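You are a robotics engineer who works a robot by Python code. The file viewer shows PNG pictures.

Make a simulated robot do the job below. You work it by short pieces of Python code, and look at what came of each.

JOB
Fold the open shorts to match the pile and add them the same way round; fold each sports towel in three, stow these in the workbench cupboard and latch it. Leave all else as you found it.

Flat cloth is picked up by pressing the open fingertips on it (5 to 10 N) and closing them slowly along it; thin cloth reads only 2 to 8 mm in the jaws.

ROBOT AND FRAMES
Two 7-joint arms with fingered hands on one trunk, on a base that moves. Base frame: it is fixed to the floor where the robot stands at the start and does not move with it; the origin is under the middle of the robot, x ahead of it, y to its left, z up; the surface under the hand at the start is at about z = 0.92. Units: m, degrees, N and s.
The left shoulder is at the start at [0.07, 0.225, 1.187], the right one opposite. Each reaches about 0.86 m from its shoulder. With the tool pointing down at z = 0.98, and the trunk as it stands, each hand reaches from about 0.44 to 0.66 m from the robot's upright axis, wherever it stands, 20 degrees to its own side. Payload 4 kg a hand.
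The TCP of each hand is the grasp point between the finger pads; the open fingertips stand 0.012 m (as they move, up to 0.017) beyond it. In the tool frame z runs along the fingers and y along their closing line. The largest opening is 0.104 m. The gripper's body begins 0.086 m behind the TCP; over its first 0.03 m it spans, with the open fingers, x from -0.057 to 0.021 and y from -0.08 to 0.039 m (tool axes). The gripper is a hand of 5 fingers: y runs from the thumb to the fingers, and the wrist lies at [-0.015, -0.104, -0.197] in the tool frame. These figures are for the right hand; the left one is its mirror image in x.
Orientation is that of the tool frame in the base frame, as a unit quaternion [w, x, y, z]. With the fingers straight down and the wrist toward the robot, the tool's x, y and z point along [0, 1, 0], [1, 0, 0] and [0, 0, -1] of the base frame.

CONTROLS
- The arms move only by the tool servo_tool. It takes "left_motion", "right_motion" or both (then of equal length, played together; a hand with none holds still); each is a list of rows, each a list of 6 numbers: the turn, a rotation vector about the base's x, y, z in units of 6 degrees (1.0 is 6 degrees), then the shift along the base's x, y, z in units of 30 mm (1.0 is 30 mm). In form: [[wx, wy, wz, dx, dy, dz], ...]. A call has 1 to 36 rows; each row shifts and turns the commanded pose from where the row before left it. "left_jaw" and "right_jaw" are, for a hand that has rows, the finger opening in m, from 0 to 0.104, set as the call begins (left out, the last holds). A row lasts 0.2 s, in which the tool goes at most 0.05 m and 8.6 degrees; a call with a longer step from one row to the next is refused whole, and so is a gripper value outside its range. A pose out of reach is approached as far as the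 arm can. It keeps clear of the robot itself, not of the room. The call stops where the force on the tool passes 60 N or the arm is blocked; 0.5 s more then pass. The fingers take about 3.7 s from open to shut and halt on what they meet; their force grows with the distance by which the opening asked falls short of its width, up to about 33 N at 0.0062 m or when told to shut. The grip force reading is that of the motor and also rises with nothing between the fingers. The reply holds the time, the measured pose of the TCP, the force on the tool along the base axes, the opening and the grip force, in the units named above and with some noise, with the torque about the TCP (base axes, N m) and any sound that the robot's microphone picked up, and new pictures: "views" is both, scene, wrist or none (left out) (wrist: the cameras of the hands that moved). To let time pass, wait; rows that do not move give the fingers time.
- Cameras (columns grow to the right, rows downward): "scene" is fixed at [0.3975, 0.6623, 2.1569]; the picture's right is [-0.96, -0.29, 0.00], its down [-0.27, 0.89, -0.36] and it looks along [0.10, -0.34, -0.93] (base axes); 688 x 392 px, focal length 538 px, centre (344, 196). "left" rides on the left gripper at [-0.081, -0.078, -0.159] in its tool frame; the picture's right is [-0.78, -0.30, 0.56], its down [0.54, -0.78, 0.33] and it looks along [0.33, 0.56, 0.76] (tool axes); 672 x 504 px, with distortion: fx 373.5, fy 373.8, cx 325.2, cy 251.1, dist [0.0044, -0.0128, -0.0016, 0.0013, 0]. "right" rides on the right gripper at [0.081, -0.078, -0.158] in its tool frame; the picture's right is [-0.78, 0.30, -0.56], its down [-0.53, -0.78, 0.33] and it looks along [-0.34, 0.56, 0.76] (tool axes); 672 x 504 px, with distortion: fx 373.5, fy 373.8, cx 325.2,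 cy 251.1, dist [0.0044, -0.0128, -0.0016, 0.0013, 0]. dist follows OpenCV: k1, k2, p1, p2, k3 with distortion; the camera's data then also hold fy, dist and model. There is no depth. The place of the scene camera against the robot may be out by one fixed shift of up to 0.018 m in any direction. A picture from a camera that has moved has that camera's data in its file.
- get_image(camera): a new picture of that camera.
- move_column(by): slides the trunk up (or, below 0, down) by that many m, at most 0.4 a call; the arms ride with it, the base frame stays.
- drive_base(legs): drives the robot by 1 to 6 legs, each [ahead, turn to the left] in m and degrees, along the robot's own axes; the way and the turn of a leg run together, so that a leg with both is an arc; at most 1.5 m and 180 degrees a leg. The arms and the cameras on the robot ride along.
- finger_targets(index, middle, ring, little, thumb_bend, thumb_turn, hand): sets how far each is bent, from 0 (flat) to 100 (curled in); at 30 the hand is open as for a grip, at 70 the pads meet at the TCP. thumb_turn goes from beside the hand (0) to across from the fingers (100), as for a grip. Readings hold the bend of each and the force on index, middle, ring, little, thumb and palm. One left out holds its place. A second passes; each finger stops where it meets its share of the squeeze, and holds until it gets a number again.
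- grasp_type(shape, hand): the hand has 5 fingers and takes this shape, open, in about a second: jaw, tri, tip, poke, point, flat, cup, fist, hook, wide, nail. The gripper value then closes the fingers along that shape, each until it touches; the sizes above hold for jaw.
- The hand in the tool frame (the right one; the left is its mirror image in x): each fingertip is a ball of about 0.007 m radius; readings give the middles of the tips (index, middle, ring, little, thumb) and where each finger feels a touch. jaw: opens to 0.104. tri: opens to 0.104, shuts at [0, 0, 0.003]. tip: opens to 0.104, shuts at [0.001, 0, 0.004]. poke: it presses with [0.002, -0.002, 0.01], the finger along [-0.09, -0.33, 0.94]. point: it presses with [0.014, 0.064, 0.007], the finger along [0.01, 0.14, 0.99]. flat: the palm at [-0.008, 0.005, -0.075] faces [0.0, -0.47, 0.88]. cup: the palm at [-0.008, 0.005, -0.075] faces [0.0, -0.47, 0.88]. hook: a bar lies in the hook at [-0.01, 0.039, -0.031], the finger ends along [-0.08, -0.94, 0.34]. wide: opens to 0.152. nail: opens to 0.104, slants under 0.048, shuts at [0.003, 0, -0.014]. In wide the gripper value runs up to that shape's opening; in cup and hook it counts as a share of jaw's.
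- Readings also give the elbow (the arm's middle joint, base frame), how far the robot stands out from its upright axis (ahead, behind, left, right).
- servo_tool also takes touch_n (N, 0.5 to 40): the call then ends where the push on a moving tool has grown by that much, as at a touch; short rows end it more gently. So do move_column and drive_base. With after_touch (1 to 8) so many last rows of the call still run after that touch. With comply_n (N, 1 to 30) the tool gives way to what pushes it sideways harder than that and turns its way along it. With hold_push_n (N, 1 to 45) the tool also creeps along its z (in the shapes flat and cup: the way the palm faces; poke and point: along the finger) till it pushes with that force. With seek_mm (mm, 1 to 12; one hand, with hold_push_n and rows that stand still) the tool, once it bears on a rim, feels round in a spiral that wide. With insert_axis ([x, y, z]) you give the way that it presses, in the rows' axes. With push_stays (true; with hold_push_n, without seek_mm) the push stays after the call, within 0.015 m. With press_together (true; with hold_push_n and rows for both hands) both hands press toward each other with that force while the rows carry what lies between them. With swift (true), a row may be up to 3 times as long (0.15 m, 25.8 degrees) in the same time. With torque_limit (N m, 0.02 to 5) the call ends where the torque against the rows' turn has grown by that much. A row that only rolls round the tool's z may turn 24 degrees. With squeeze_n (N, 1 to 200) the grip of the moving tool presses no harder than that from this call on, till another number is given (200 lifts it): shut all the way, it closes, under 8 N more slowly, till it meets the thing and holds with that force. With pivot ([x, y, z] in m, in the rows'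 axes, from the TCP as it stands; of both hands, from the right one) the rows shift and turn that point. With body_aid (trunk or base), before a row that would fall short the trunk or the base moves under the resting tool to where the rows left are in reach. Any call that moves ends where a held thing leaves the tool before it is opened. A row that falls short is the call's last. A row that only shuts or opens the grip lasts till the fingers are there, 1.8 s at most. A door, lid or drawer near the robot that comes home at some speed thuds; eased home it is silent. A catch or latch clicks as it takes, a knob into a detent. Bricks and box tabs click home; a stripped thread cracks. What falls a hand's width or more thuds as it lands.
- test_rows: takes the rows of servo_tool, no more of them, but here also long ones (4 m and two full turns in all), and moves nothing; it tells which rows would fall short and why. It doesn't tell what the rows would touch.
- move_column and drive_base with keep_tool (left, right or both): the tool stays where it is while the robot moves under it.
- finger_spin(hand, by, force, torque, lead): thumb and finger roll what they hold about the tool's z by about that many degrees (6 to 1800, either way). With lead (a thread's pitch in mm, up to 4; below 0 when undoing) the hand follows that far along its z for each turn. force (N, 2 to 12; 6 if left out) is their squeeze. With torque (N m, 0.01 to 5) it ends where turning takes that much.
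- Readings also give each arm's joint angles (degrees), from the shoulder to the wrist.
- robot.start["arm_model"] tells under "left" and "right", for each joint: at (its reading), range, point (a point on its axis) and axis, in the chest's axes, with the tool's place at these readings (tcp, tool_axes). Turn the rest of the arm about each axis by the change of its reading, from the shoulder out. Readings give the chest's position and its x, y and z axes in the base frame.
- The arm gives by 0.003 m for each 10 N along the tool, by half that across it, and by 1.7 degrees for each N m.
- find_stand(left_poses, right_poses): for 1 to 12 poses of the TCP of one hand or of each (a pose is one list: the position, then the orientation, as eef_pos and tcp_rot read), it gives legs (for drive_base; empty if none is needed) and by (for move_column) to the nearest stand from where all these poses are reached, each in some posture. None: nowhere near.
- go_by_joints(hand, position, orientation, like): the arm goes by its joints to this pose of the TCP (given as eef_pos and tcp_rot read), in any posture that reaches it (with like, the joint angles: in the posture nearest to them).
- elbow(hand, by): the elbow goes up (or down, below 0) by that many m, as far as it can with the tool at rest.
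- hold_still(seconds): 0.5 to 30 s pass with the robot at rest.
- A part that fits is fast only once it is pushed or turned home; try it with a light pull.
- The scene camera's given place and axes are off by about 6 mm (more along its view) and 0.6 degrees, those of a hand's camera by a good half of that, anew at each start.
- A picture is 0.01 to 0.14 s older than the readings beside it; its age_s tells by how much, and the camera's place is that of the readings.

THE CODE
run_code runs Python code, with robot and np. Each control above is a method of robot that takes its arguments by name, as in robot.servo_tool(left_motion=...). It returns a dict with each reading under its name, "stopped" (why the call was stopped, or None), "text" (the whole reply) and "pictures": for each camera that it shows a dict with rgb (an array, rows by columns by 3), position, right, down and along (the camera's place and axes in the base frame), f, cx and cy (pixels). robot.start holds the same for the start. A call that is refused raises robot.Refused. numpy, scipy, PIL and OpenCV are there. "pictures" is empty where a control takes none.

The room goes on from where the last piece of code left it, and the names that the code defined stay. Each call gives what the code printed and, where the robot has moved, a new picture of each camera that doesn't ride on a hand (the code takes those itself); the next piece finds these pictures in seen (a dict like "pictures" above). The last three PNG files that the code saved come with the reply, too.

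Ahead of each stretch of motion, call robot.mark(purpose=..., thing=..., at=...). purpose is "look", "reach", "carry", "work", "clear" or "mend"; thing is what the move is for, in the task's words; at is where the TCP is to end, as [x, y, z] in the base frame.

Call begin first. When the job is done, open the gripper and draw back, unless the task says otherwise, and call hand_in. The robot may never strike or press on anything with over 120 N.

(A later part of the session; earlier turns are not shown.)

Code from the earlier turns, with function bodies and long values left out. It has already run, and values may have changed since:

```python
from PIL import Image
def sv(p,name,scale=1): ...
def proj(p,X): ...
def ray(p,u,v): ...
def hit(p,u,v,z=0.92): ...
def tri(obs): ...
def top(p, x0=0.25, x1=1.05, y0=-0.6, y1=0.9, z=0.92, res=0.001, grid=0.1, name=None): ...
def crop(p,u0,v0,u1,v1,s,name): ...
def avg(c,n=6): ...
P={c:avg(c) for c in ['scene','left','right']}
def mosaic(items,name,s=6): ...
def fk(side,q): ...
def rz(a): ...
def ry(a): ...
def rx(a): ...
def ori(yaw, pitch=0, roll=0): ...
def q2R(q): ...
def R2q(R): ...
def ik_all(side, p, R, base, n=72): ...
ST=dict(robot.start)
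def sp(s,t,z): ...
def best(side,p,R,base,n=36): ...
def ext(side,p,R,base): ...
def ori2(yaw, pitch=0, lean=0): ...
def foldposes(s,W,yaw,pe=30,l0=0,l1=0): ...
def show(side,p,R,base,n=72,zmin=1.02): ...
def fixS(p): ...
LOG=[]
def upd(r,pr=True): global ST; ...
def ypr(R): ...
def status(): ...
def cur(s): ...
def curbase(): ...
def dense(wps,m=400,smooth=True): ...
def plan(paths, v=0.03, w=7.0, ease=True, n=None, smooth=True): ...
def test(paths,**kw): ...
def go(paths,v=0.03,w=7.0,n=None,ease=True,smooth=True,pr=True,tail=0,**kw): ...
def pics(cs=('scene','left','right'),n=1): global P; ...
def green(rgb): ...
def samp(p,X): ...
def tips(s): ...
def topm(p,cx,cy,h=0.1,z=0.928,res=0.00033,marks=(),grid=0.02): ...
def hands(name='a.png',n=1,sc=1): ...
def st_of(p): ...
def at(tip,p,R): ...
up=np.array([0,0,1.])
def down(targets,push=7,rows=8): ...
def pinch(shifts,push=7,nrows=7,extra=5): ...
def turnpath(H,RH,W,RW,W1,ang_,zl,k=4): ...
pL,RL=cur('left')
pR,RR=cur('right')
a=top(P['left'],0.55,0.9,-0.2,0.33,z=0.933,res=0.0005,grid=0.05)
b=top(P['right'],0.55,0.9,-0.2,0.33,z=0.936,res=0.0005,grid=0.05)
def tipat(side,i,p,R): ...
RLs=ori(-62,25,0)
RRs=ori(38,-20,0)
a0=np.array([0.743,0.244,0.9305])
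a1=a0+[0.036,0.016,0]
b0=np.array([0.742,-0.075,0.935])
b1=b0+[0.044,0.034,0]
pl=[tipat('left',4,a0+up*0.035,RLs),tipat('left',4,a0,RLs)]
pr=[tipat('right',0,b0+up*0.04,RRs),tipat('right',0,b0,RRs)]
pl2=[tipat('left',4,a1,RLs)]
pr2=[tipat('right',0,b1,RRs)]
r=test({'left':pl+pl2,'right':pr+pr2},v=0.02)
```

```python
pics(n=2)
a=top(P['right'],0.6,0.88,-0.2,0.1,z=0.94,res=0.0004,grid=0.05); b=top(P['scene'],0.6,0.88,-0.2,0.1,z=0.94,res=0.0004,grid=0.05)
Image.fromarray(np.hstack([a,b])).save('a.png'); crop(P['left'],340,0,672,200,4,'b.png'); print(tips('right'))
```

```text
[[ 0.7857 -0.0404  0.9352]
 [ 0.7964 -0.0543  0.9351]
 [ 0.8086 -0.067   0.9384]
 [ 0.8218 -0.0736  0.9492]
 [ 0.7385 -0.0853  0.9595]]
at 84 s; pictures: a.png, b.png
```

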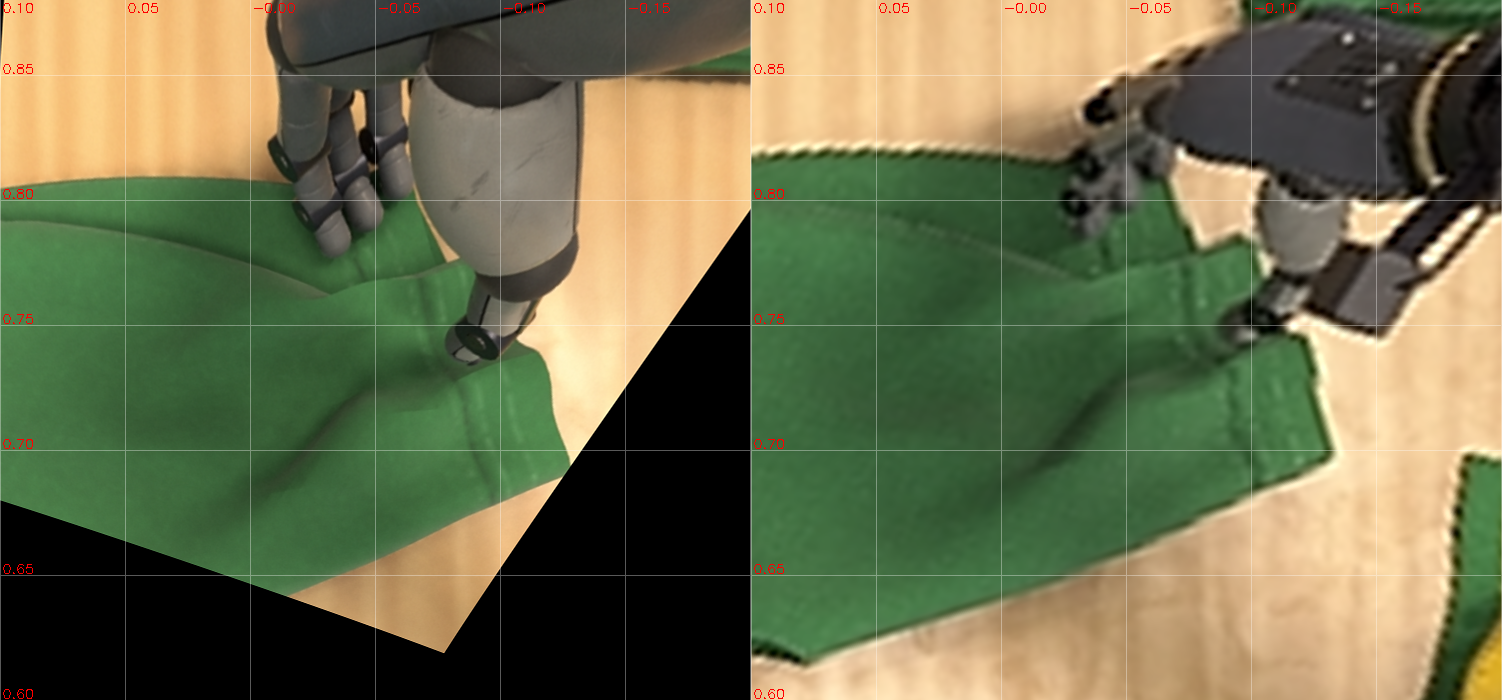

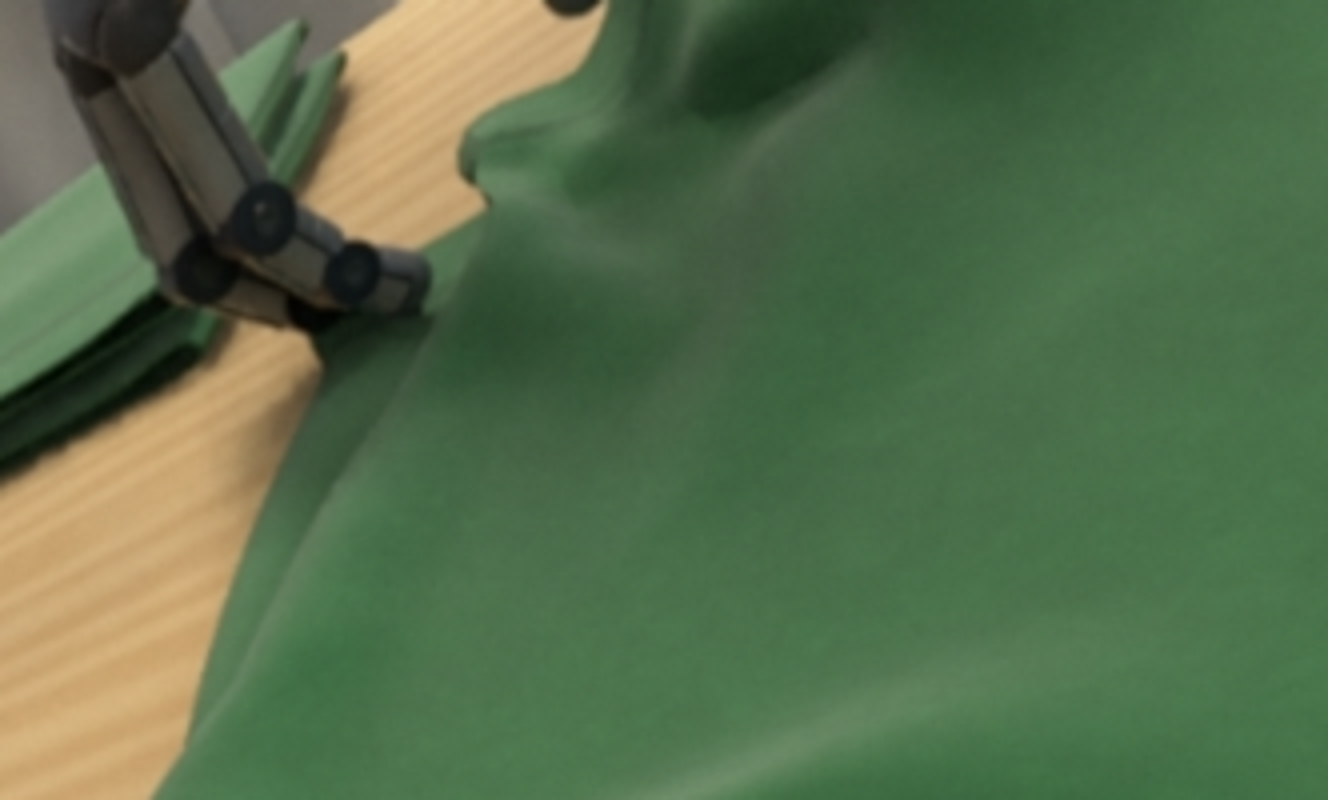

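```python
RRs=ori(35,-32,0)
pL,RL=cur('left')
t1=tipat('right',0,[0.772,-0.062,0.934],RRs)
go({'right':[t1],'left':[(pL+[-0.04,0.03,0.05],RL)]},v=0.015,w=4,pr=False)
go({'right':[(np.array([0.752,-0.080,0.943]),RRs)]},n=9,ease=False,right_jaw=0.0,tail=3)
hands()
```

```text
t 88.5 stopped: None base [0.1164, 0.043, 20.7] chest z 1.1869
  left [0.7525, 0.2649, 0.9963] z=[ 0.2  -0.37 -0.91] y=[ 0.42 -0.8   0.42] F [-0.6, -0.5, 0.3] open 0.0495 gf 0.1 ff [0.1, 0.0, 0.0, 0.0, 0.0, 0.0] q [76, 15, -68, 47, 122, -61, -67] elb [0.372, 0.455, 1.117]
  right [0.7517, -0.0804, 0.9431] z=[-0.44 -0.3  -0.85] y=[ 0.69  0.49 -0.53] F [8.8, 5.0, 9.8] open 0.0 gf 33.6 ff [0.0, 0.0, 0.1, 0.0, 0.0, 0.1] q [78, 52, -75, 79, 81, -89, 12] elb [0.549, -0.297, 1.146]
at 89 s; pictures: scene, a.png
```

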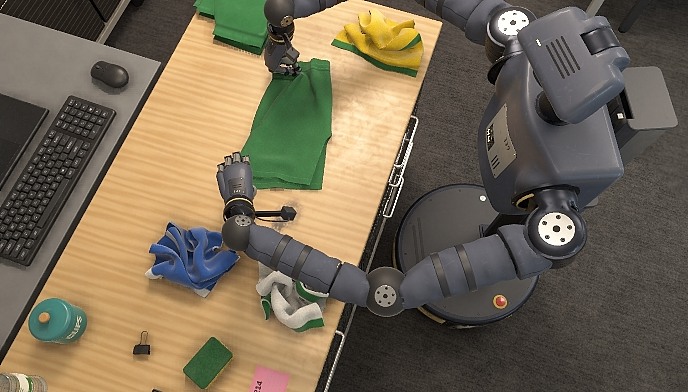

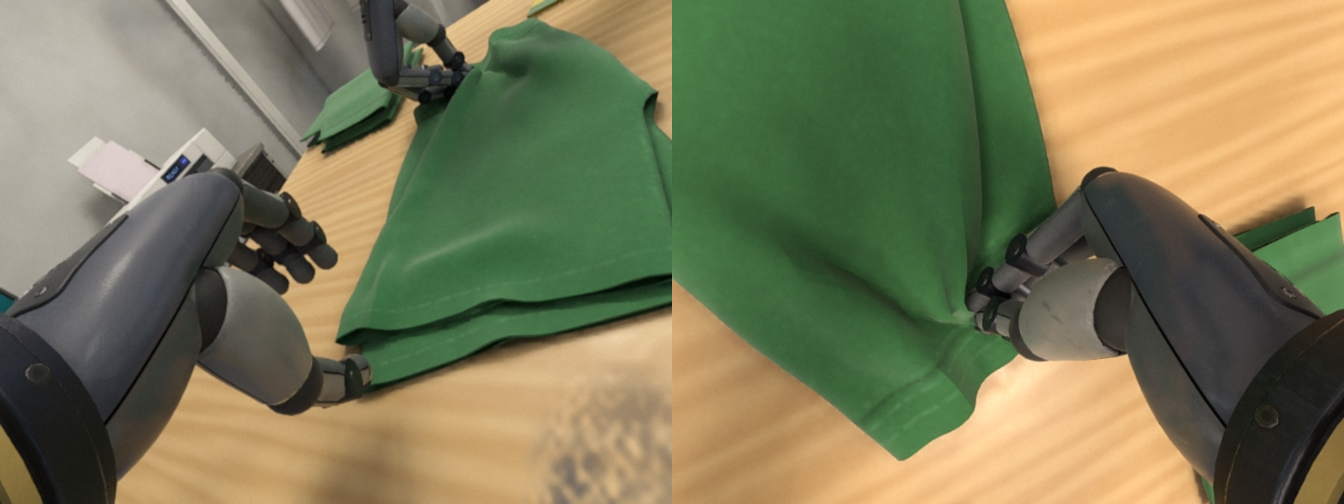

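```python
pR,RR=cur('right')
go({'right':[(pR+[0.003,0.002,0.012],ori(35,-28,0)),(pR+[0.046,0.032,0.008],ori(33,-25,0))]},v=0.01)
hands(n=2)
a=top(P['right'],0.6,0.88,-0.2,0.1,z=0.94,res=0.0004,grid=0.05); b=top(P['scene'],0.6,0.88,-0.2,0.1,z=0.94,res=0.0004,grid=0.05)
Image.fromarray(np.hstack([a,b])).save('b.png')
```

```text
t 91.5 stopped: None base [0.1164, 0.043, 20.7] chest z 1.187
  left [0.7525, 0.2649, 0.9963] z=[ 0.2  -0.37 -0.91] y=[ 0.42 -0.8   0.42] F [-0.8, -0.6, 0.2] open 0.0495 gf 0.0 ff [0.1, 0.0, 0.0, 0.0, 0.1, 0.0] q [76, 15, -68, 47, 122, -61, -67] elb [0.372, 0.455, 1.117]
  right [0.7976, -0.0488, 0.9514] z=[-0.35 -0.23 -0.91] y=[ 0.76  0.49 -0.42] F [-0.4, 0.5, 1.2] open 0.0 gf 32.9 ff [0.0, 0.0, 0.0, 0.0, 0.0, 0.0] q [80, 46, -75, 72, 78, -83, 12] elb [0.562, -0.271, 1.15]
at 92 s; pictures: scene, a.png, b.png
```

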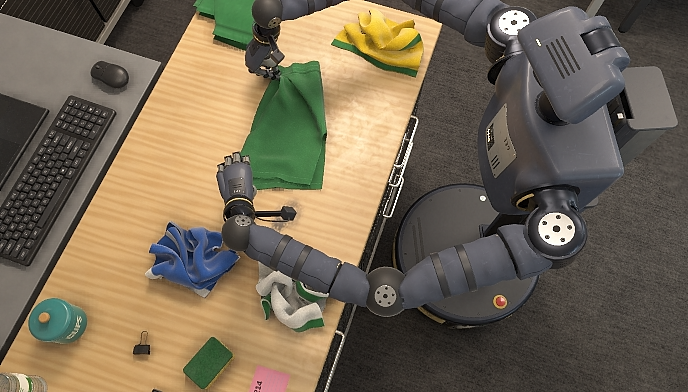

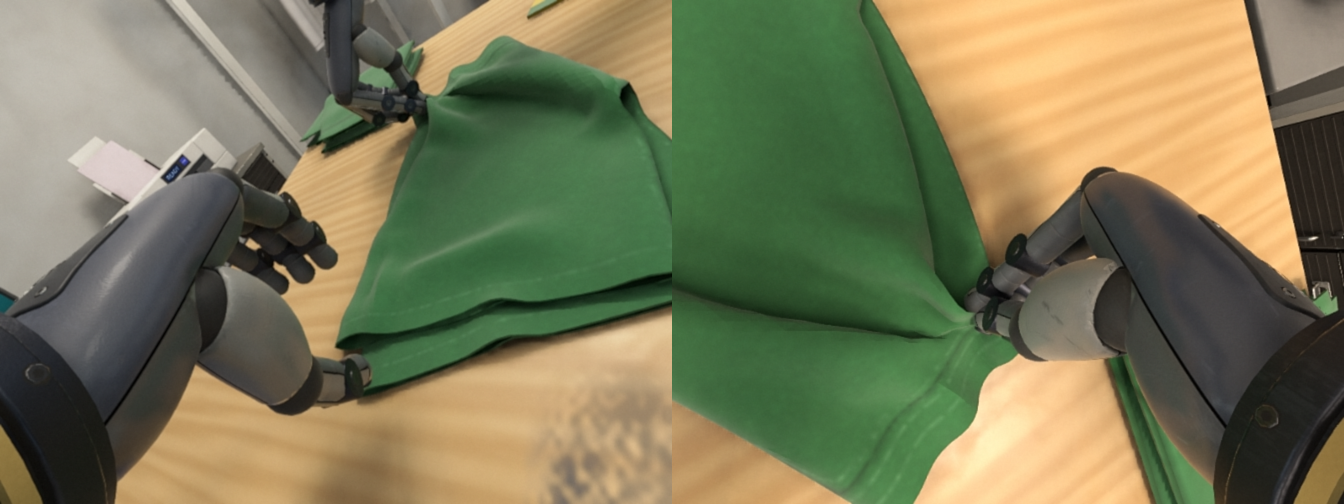

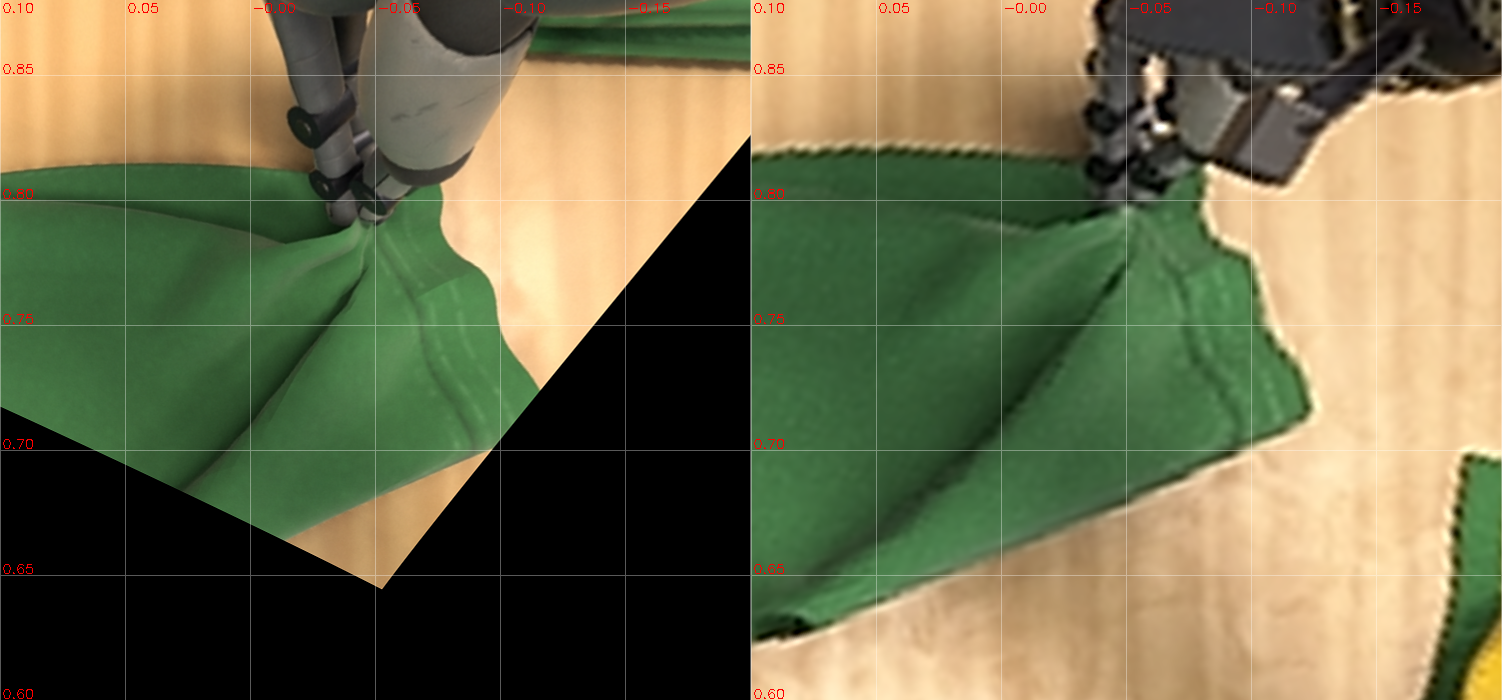

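```python
pR,RR=cur('right')
robot.mark(purpose='clear',thing='shorts',at=[0.82,-0.035,0.99])
go({'right':[(pR+[0.002,0.001,0.002],RR)]},n=5,ease=False,right_jaw=0.06,pr=False)
robot.mark(purpose='reach',thing='shorts, waistband',at=[0.77,-0.125,0.99])
RRf=ori(110,12,0)
path={'right':[(pR+[0.025,0.017,0.012],ori(35,-22,0)),(np.array([0.81,-0.06,1.01]),ori(65,-5,0)),(np.array([0.772,-0.13,0.995]),RRf)]}
r=test(path,v=0.025)
if 'every row' in r['text']:
    go(path,v=0.025); hands(n=2)
    a=top(P['right'],0.6,0.88,-0.2,0.1,z=0.94,res=0.0004,grid=0.05); b=top(P['scene'],0.6,0.88,-0.2,0.1,z=0.94,res=0.0004,grid=0.05)
    Image.fromarray(np.hstack([a,b])).save('b.png')
```

```text
16 rows: every row is in reach
right fingertips at the last pose, as now bent (base frame): [[0.753, -0.097, 0.999], [0.769, -0.092, 0.999], [0.785, -0.087, 1.003], [0.799, -0.081, 1.015], [0.785, -0.164, 0.985]]
t 97.2 stopped: None base [0.1164, 0.043, 20.7] chest z 1.1875
  left [0.7525, 0.2649, 0.9963] z=[ 0.2  -0.37 -0.91] y=[ 0.42 -0.8   0.42] F [-0.7, -0.1, -0.6] open 0.0495 gf 0.1 ff [0.1, 0.0, 0.0, 0.0, 0.0, 0.0] q [76, 15, -68, 47, 122, -61, -67] elb [0.372, 0.455, 1.117]
  right [0.7723, -0.1297, 0.9952] z=[-0.08  0.2  -0.98] y=[-0.34  0.92  0.21] F [0.1, 0.2, 3.3] open 0.0587 gf 0.1 ff [0.0, 0.0, 0.0, 0.0, 0.0, 0.1] q [70, 55, -54, 54, 119, -100, -87] elb [0.534, -0.318, 1.129]
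at 97 s; pictures: scene, a.png, b.png
```

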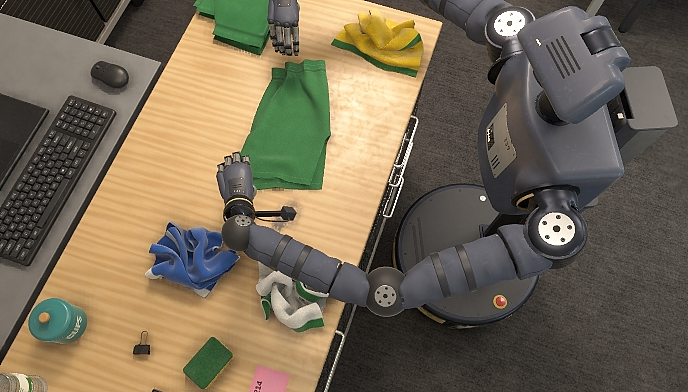

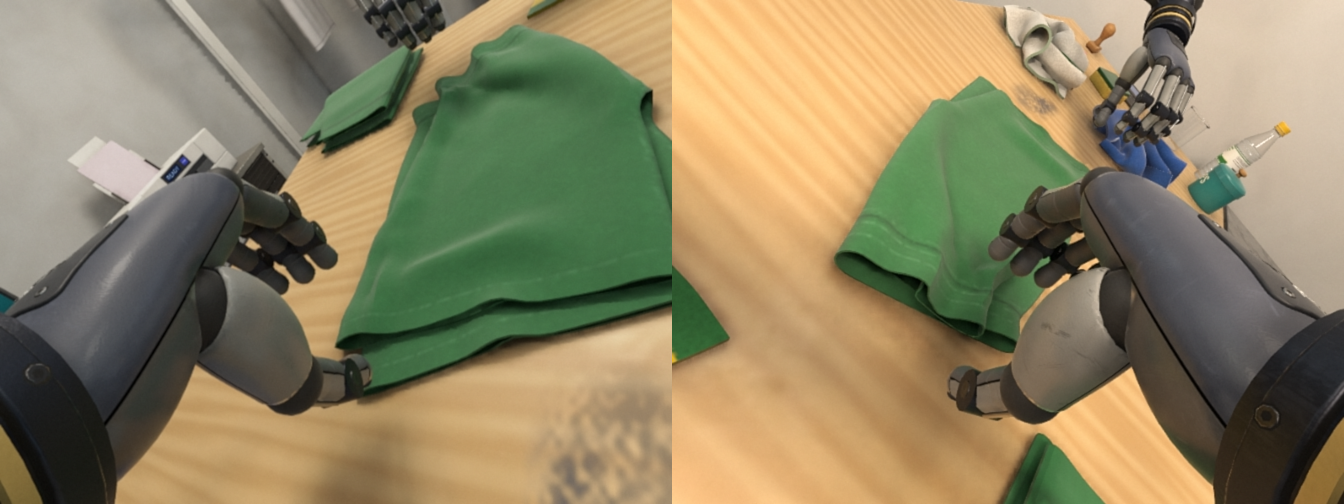

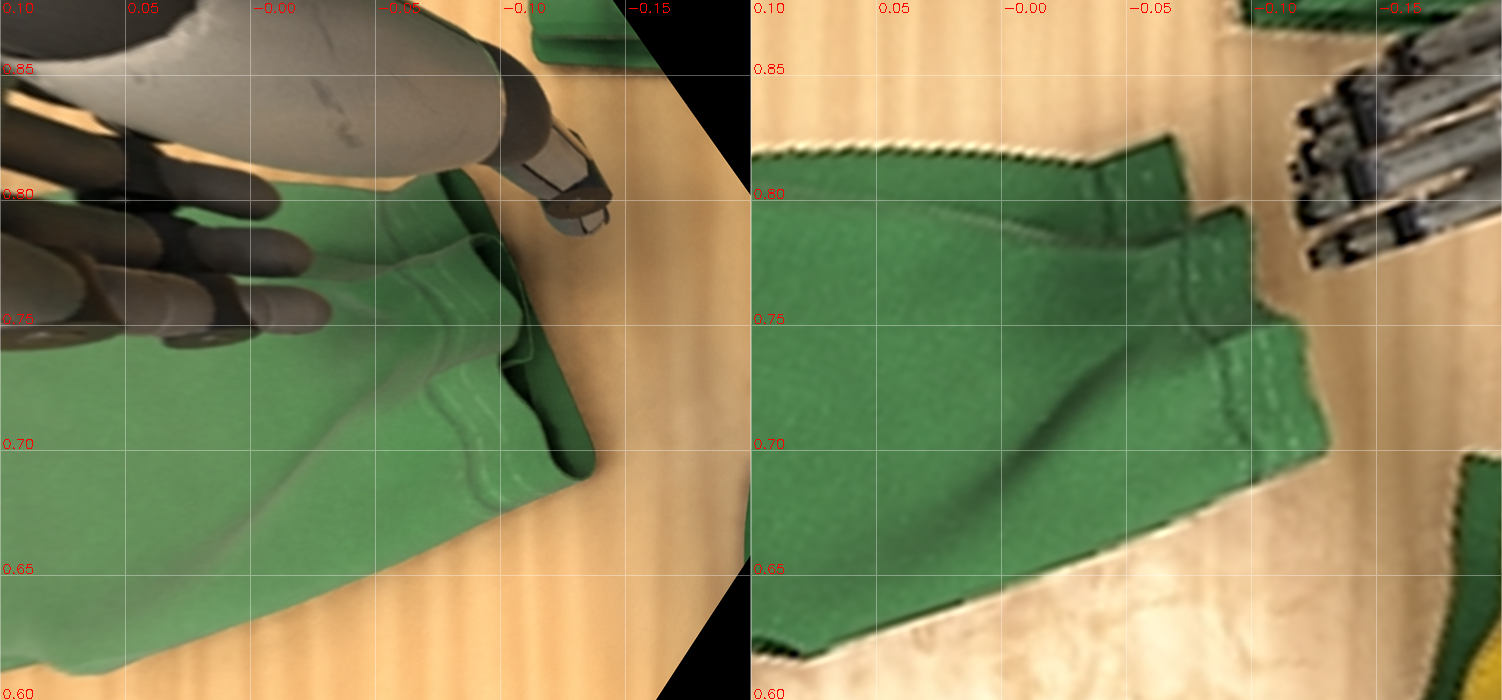

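```python
pics(('right',),n=6); crop(P['right'],150,180,380,380,6,'a.png')
```

```text
at 97 s; pictures: a.png
```

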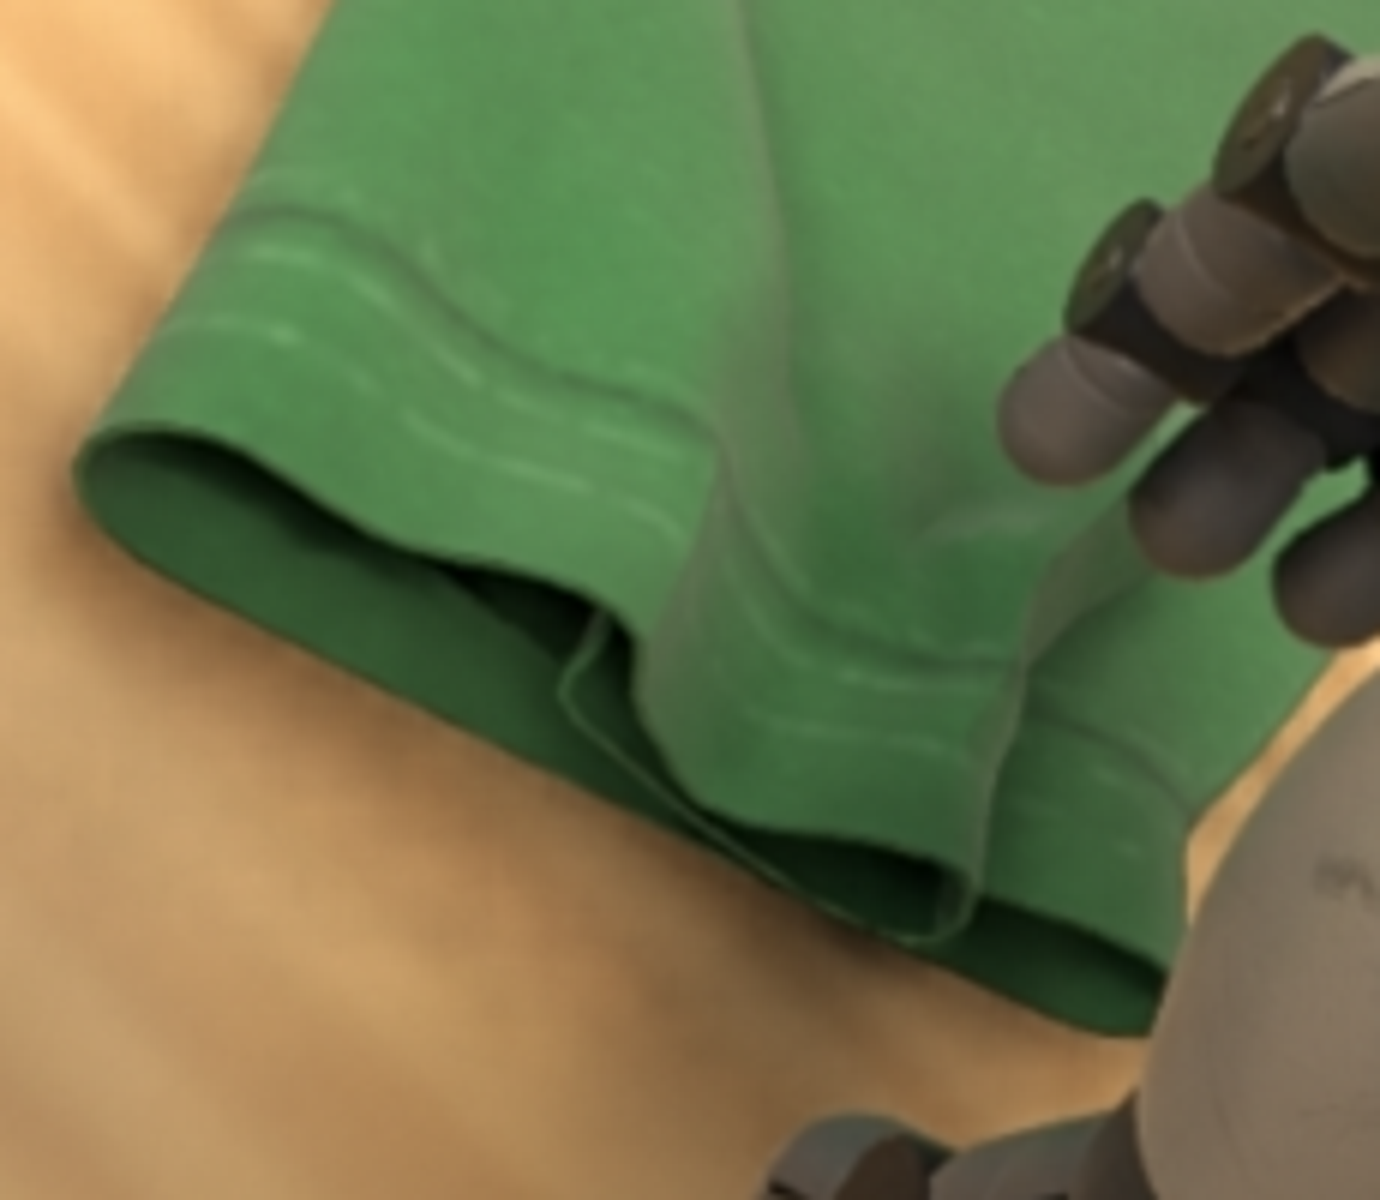

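```python
top(P['scene'],0.55,0.9,-0.2,0.35,z=0.93,res=0.0005,grid=0.05,name='b.png');
RRf=ori(116,3,0); inw=rz(116)@[1,0,0]
g=np.array([0.749,-0.0815,0.944])
G0=g+inw*0.022; G1=np.array([0.652,0.222,0.965])
def arc(G0,G1,h,yaw0,yaw1,p0,p1,k=6,z0=0.937):
    out=[]
    for f in np.linspace(0,1,k+1)[1:]:
        a=np.pi*f; u=0.5*((1-np.cos(a))/2+f)
        p=G0+(G1-G0)*u; p[2]=z0+(G1[2]-z0)*f+h*(0.75*np.sin(a)+0.25*(1-abs(2*f-1)))
        out.append((p,ori(yaw0+(yaw1-yaw0)*f,p0+(p1-p0)*f,0)))
    return out
fp=arc(G0,G1,0.115,116,98,3,-25)
for p,R in [(g,RRf)]+fp: show('right',p,R,curbase())
pl=[(np.array([0.62,0.36,1.08]),ori(-35,10)),(np.array([0.48,0.42,1.12]),ori(-5))]
r=test({'left':pl},v=0.035)
```

```text
right [ 0.749 -0.082  0.944] ext 0.555 m 38 [  95.   56. -109.   67.  -40.   77.   86.] elb [ 0.54 -0.32  1.2 ]
right [ 0.749 -0.082  0.944] ext 0.555 m 33 [ 86.  57. -93.  67. 131. -81. -90.] elb [ 0.54 -0.32  1.17]
right [ 0.729 -0.029  0.994] ext 0.521 m 41 [ 100.   55. -105.   79.  -49.   74.  104.] elb [ 0.54 -0.31  1.22]
right [ 0.729 -0.029  0.994] ext 0.521 m 37 [ 95.  55. -96.  79. 127. -77. -74.] elb [ 0.54 -0.31  1.2 ]
right [0.714 0.021 1.04 ] ext 0.507 m 41 [ 107.   49. -106.   83.  -52.   73.  118.] elb [ 0.55 -0.29  1.25]
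right [0.714 0.021 1.04 ] ext 0.507 m 39 [102.  50. -98.  83. 124. -76. -60.] elb [ 0.56 -0.29  1.23]
right [0.696 0.08  1.066] ext 0.504 m 40 [ 110.   41. -104.   83.  -56.   73.  132.] elb [ 0.57 -0.24  1.27]
right [0.696 0.08  1.066] ext 0.504 m 40 [ 110.   41. -104.   83.  124.  -73.  -48.] elb [ 0.57 -0.24  1.27]
right [0.677 0.139 1.05 ] ext 0.509 m 32 [ 114.   29. -114.   82.  -54.   66.  140.] elb [ 0.57 -0.18  1.3 ]
right [0.677 0.139 1.05 ] ext 0.509 m 44 [ 107.   31. -102.   82.  117.  -71.  -36.] elb [ 0.58 -0.19  1.27]
right [0.662 0.189 1.013] ext 0.522 m 25 [ 115.   17. -122.   78.  -51.   60.  146.] elb [ 0.57 -0.11  1.31]
right [0.662 0.189 1.013] ext 0.522 m 44 [ 103.   22. -102.   78.  111.  -71.  -27.] elb [ 0.59 -0.13  1.25]
right [0.652 0.222 0.965] ext 0.541 m 20 [ 111.    7. -127.   72.  -51.   57.  151.] elb [ 0.56 -0.06  1.3 ]
right [0.652 0.222 0.965] ext 0.541 m 37 [ 93.  14. -94.  72.  97. -76. -20.] elb [ 0.59 -0.09  1.2 ]
12 rows: every row is in reach
left fingertips at the last pose, as now bent (base frame): [[0.511, 0.411, 1.117], [0.513, 0.428, 1.117], [0.514, 0.444, 1.121], [0.518, 0.46, 1.133], [0.447, 0.423, 1.118]]
at 97 s; pictures: scene, b.png
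```

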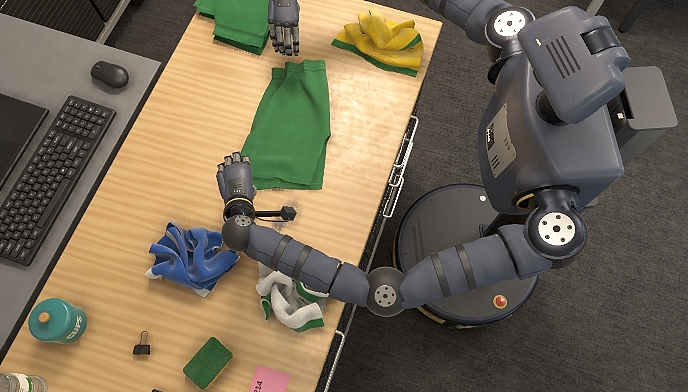

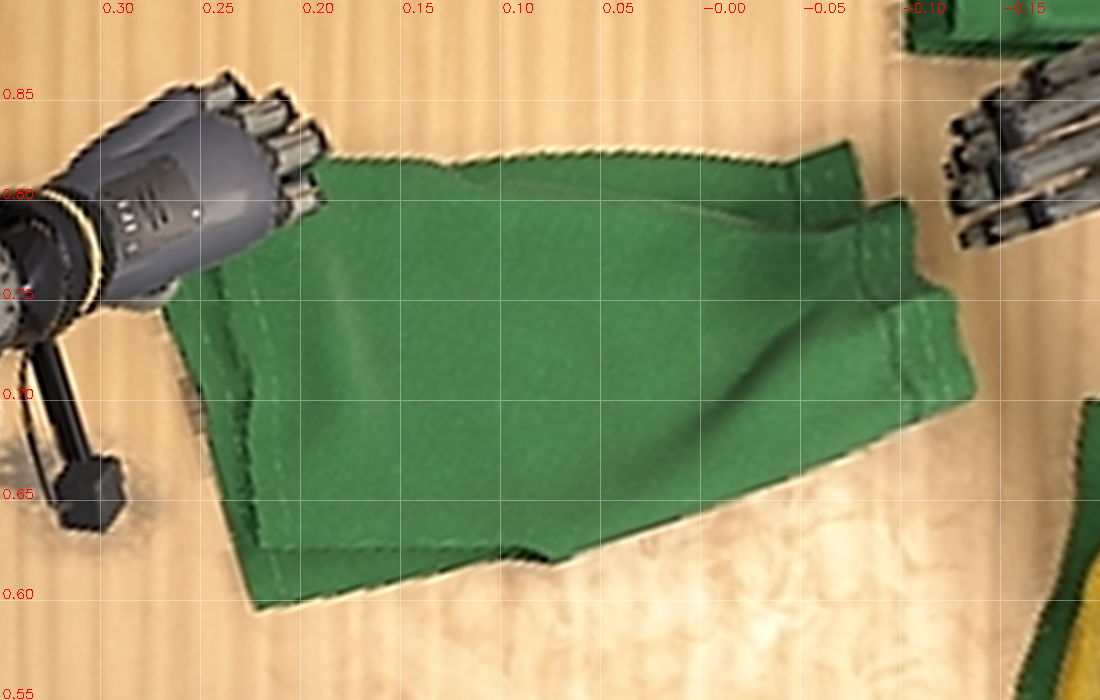

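```python
RLs=ori(-45,-15,0)
a0=np.array([0.725,0.195,0.9335]); a1=a0+[-0.027,0.021,0]
pl=[tipat('left',0,a0+up*0.03,RLs),tipat('left',0,a0,RLs)]; pl2=[tipat('left',0,a1,RLs)]
r=test({'left':pl+pl2},v=0.02)
if 'every row' in r['text']:
    robot.mark(purpose='mend',thing='shorts, line up the upper leg',at=pl2[0][0].tolist())
    go({'left':pl},v=0.02); print(tips('left'))
    go({'left':pl2},v=0.006)
    hands(n=2); top(P['scene'],0.55,0.9,-0.2,0.35,z=0.93,res=0.0005,grid=0.05,name='b.png');
```

```text
12 rows: every row is in reach
left fingertips at the last pose, as now bent (base frame): [[0.697, 0.216, 0.934], [0.709, 0.228, 0.934], [0.722, 0.238, 0.938], [0.737, 0.245, 0.949], [0.657, 0.264, 0.952]]
t 99.6 stopped: None base [0.1164, 0.043, 20.7] chest z 1.1872
  left [0.7081, 0.2199, 0.9459] z=[-0.18  0.18 -0.97] y=[ 0.68 -0.68 -0.26] F [-1.5, 0.8, 1.7] open 0.0495 gf 0.1 ff [0.0, 0.0, 0.0, 0.0, 0.0, 0.1] q [90, 6, -95, 57, 99, -64, -16] elb [0.406, 0.406, 1.186]
  right [0.7716, -0.1304, 0.995] z=[-0.08  0.19 -0.98] y=[-0.34  0.92  0.21] F [0.2, -0.1, 3.0] open 0.0587 gf 0.1 ff [0.0, 0.0, 0.0, 0.1, 0.1, 0.0] q [71, 55, -56, 54, 120, -99, -88] elb [0.533, -0.32, 1.132]
[[0.7255 0.1946 0.9338]
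 [0.7376 0.2064 0.9341]
 [0.7493 0.2172 0.9378]
 [0.7644 0.2238 0.9485]
 [0.685  0.2431 0.9509]]
t 101.5 stopped: None base [0.1164, 0.043, 20.7] chest z 1.1872
  left [0.6804, 0.2409, 0.9457] z=[-0.18  0.18 -0.97] y=[ 0.68 -0.68 -0.26] F [-0.6, -0.5, -0.6] open 0.0498 gf 0.1 ff [0.1, 0.0, 0.0, 0.1, 0.1, 0.0] q [91, 13, -96, 68, 97, -63, -12] elb [0.388, 0.444, 1.189]
  right [0.7716, -0.1303, 0.9949] z=[-0.08  0.19 -0.98] y=[-0.34  0.92  0.21] F [0.2, -0.1, 3.0] open 0.0587 gf 0.1 ff [0.0, 0.1, 0.0, 0.1, 0.1, 0.0] q [71, 55, -56, 54, 120, -99, -88] elb [0.533, -0.32, 1.132]
at 102 s; pictures: scene, a.png, b.png
```

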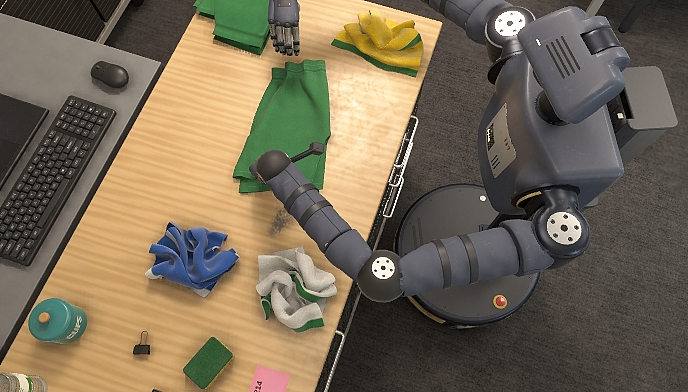

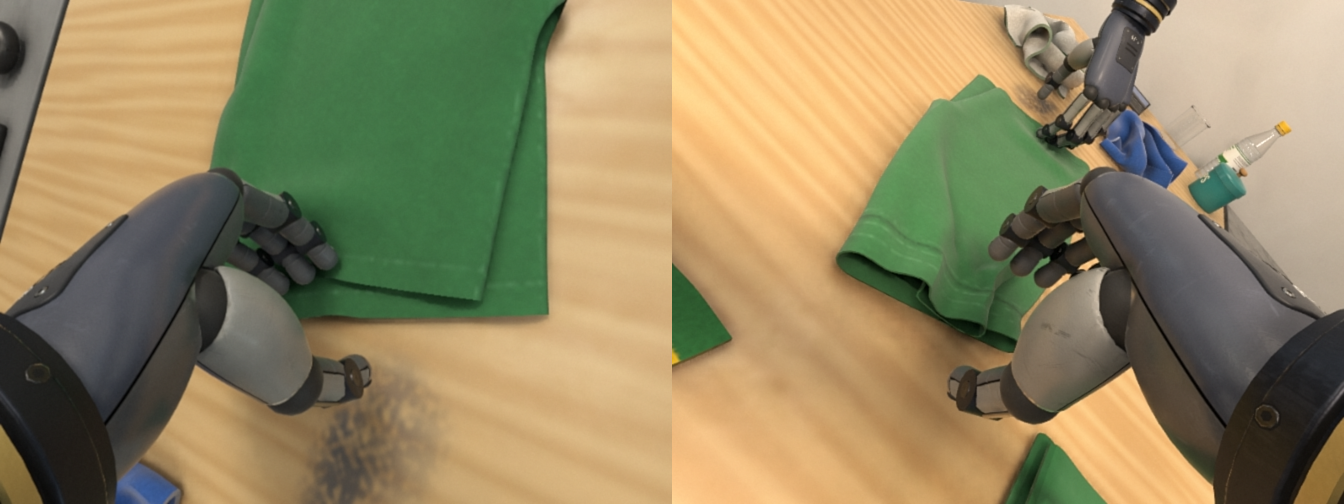

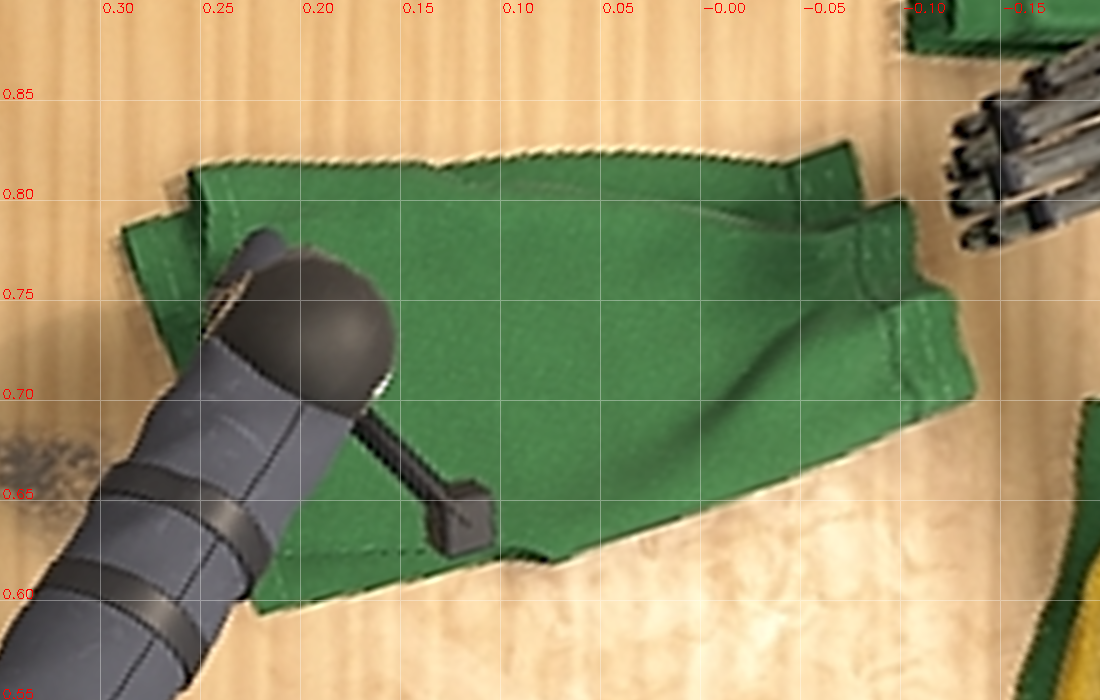

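```python
pL,RL=cur('left')
RLs=ori(-72,-3,0)
g=np.array([0.755,0.2315,0.9378])
pl=[(pL+[0.01,0,0.025],ori(-55,-10)),(g+up*0.025,RLs),(g,RLs)]
r=test({'left':pl},v=0.02)
if 'every row' in r['text']:
    go({'left':pl},v=0.02,left_jaw=0.03); print(tips('left'))
    hands(); Image.fromarray(topm(P['left'],0.74,0.22,z=0.93,marks=tips('left'))).save('b.png')
```

```text
9 rows: every row is in reach
left fingertips at the last pose, as now bent (base frame): [[0.759, 0.2, 0.932], [0.775, 0.205, 0.932], [0.79, 0.21, 0.936], [0.806, 0.211, 0.948], [0.744, 0.264, 0.937]]
t 104.0 stopped: None base [0.1164, 0.043, 20.7] chest z 1.1865
  left [0.753, 0.2311, 0.9381] z=[-0.02  0.06 -1.  ] y=[ 0.31 -0.95 -0.06] F [-1.2, 2.1, 0.8] open 0.0284 gf 0.0 ff [0.0, 0.1, 0.0, 0.0, 0.0, 0.0] q [85, -12, -82, 9, 112, -77, -76] elb [0.43, 0.308, 1.162]
  right [0.7716, -0.1306, 0.995] z=[-0.08  0.19 -0.98] y=[-0.34  0.92  0.21] F [-0.2, -0.6, 2.6] open 0.0587 gf 0.1 ff [0.0, 0.0, 0.0, 0.1, 0.1, 0.0] q [71, 55, -56, 54, 120, -99, -88] elb [0.533, -0.32, 1.131]
[[0.7535 0.2084 0.9329]
 [0.7697 0.2138 0.9329]
 [0.7854 0.2176 0.9368]
 [0.8018 0.2207 0.9479]
 [0.7459 0.2524 0.9361]]
at 104 s; pictures: scene, a.png, b.png
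```

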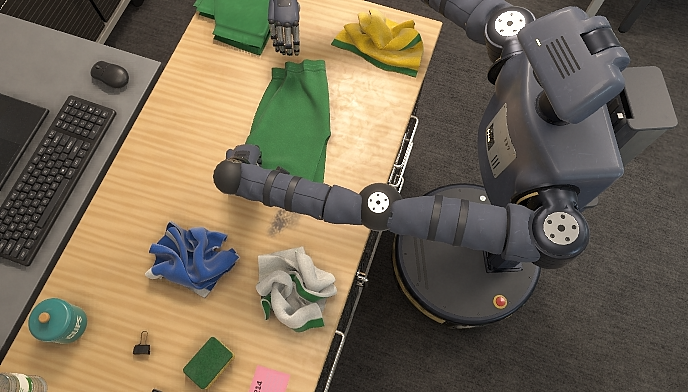

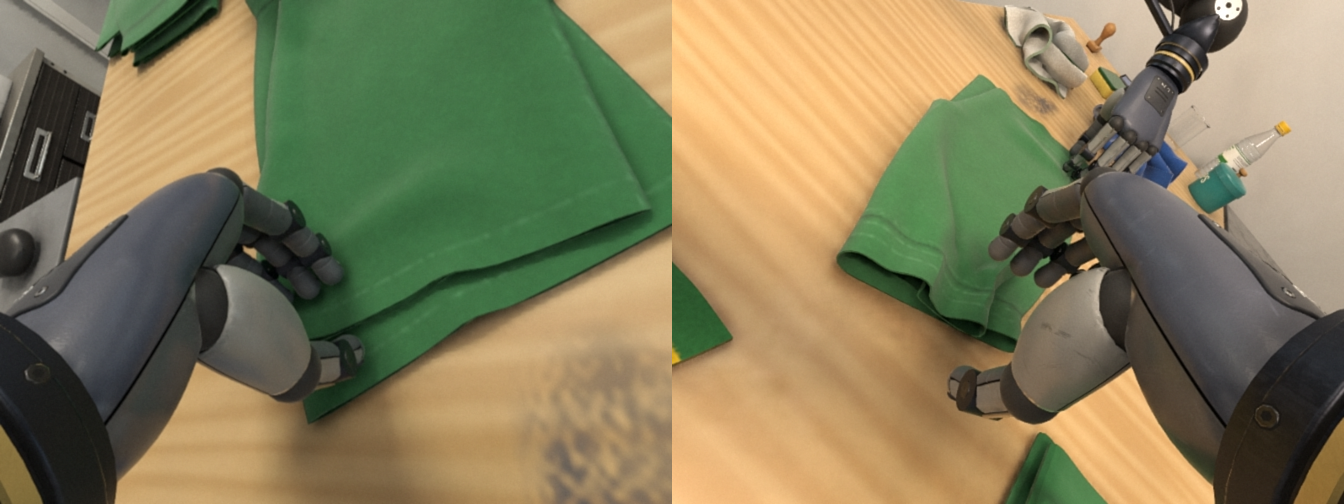

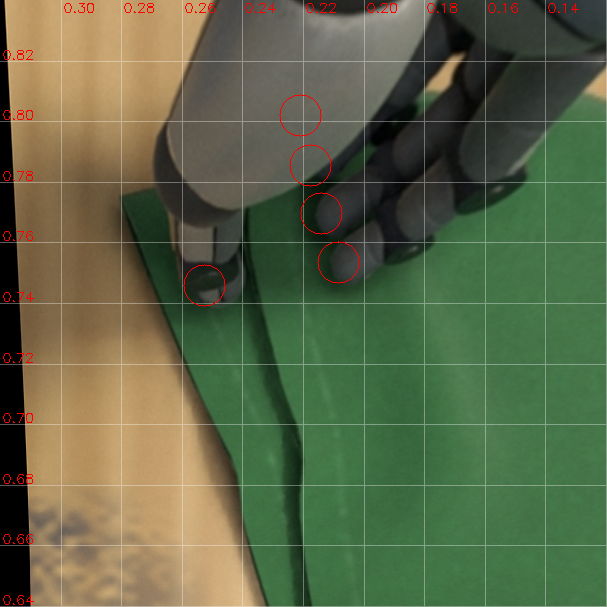

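```python
pL,RL=cur('left'); RLs=ori(-72,3,0); dirL=rz(-72)@[1,0,0]
go({'left':[(pL-up*0.0022,RLs)]},n=2,ease=False,pr=False)
pL,RL=cur('left')
go({'left':[(pL+dirL*0.011,RLs)]},n=5,ease=False,tail=3,left_jaw=0.0)
pL,RL=cur('left'); GL=pL.copy()
go({'left':[(pL+[-0.012,0.008,0.035],ori(-68,10))]},v=0.012)
hands()
```

```text
t 107.2 stopped: None base [0.1164, 0.043, 20.7] chest z 1.1842
  left [0.7579, 0.2213, 0.936] z=[ 0.01 -0.05 -1.  ] y=[ 0.31 -0.95  0.05] F [-1.0, 0.6, 0.1] open 0.0 gf 33.1 ff [0.0, 0.0, 0.0, 0.0, 0.0, 0.0] q [84, -10, -84, 12, 121, -74, -78] elb [0.428, 0.322, 1.153]
  right [0.7716, -0.1297, 0.9951] z=[-0.08  0.19 -0.98] y=[-0.34  0.92  0.21] F [-0.5, -0.3, 2.6] open 0.0587 gf 0.1 ff [0.0, 0.1, 0.0, 0.1, 0.1, 0.1] q [71, 55, -56, 54, 120, -99, -87] elb [0.533, -0.32, 1.13]
t 108.9 stopped: None base [0.1164, 0.043, 20.7] chest z 1.1864
  left [0.7461, 0.229, 0.9708] z=[ 0.07 -0.16 -0.98] y=[ 0.37 -0.91  0.17] F [1.2, 0.5, -1.2] open 0.0 gf 4.0 ff [0.0, 0.0, 0.1, 0.1, 0.0, 0.0] q [82, 7, -78, 41, 117, -66, -64] elb [0.401, 0.411, 1.145]
  right [0.7717, -0.13, 0.9948] z=[-0.08  0.19 -0.98] y=[-0.34  0.92  0.21] F [-1.9, -0.2, 2.2] open 0.0587 gf 0.0 ff [0.0, 0.1, 0.0, 0.1, 0.0, 0.1] q [71, 55, -56, 54, 120, -99, -88] elb [0.533, -0.32, 1.131]
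at 109 s; pictures: scene, a.png
```

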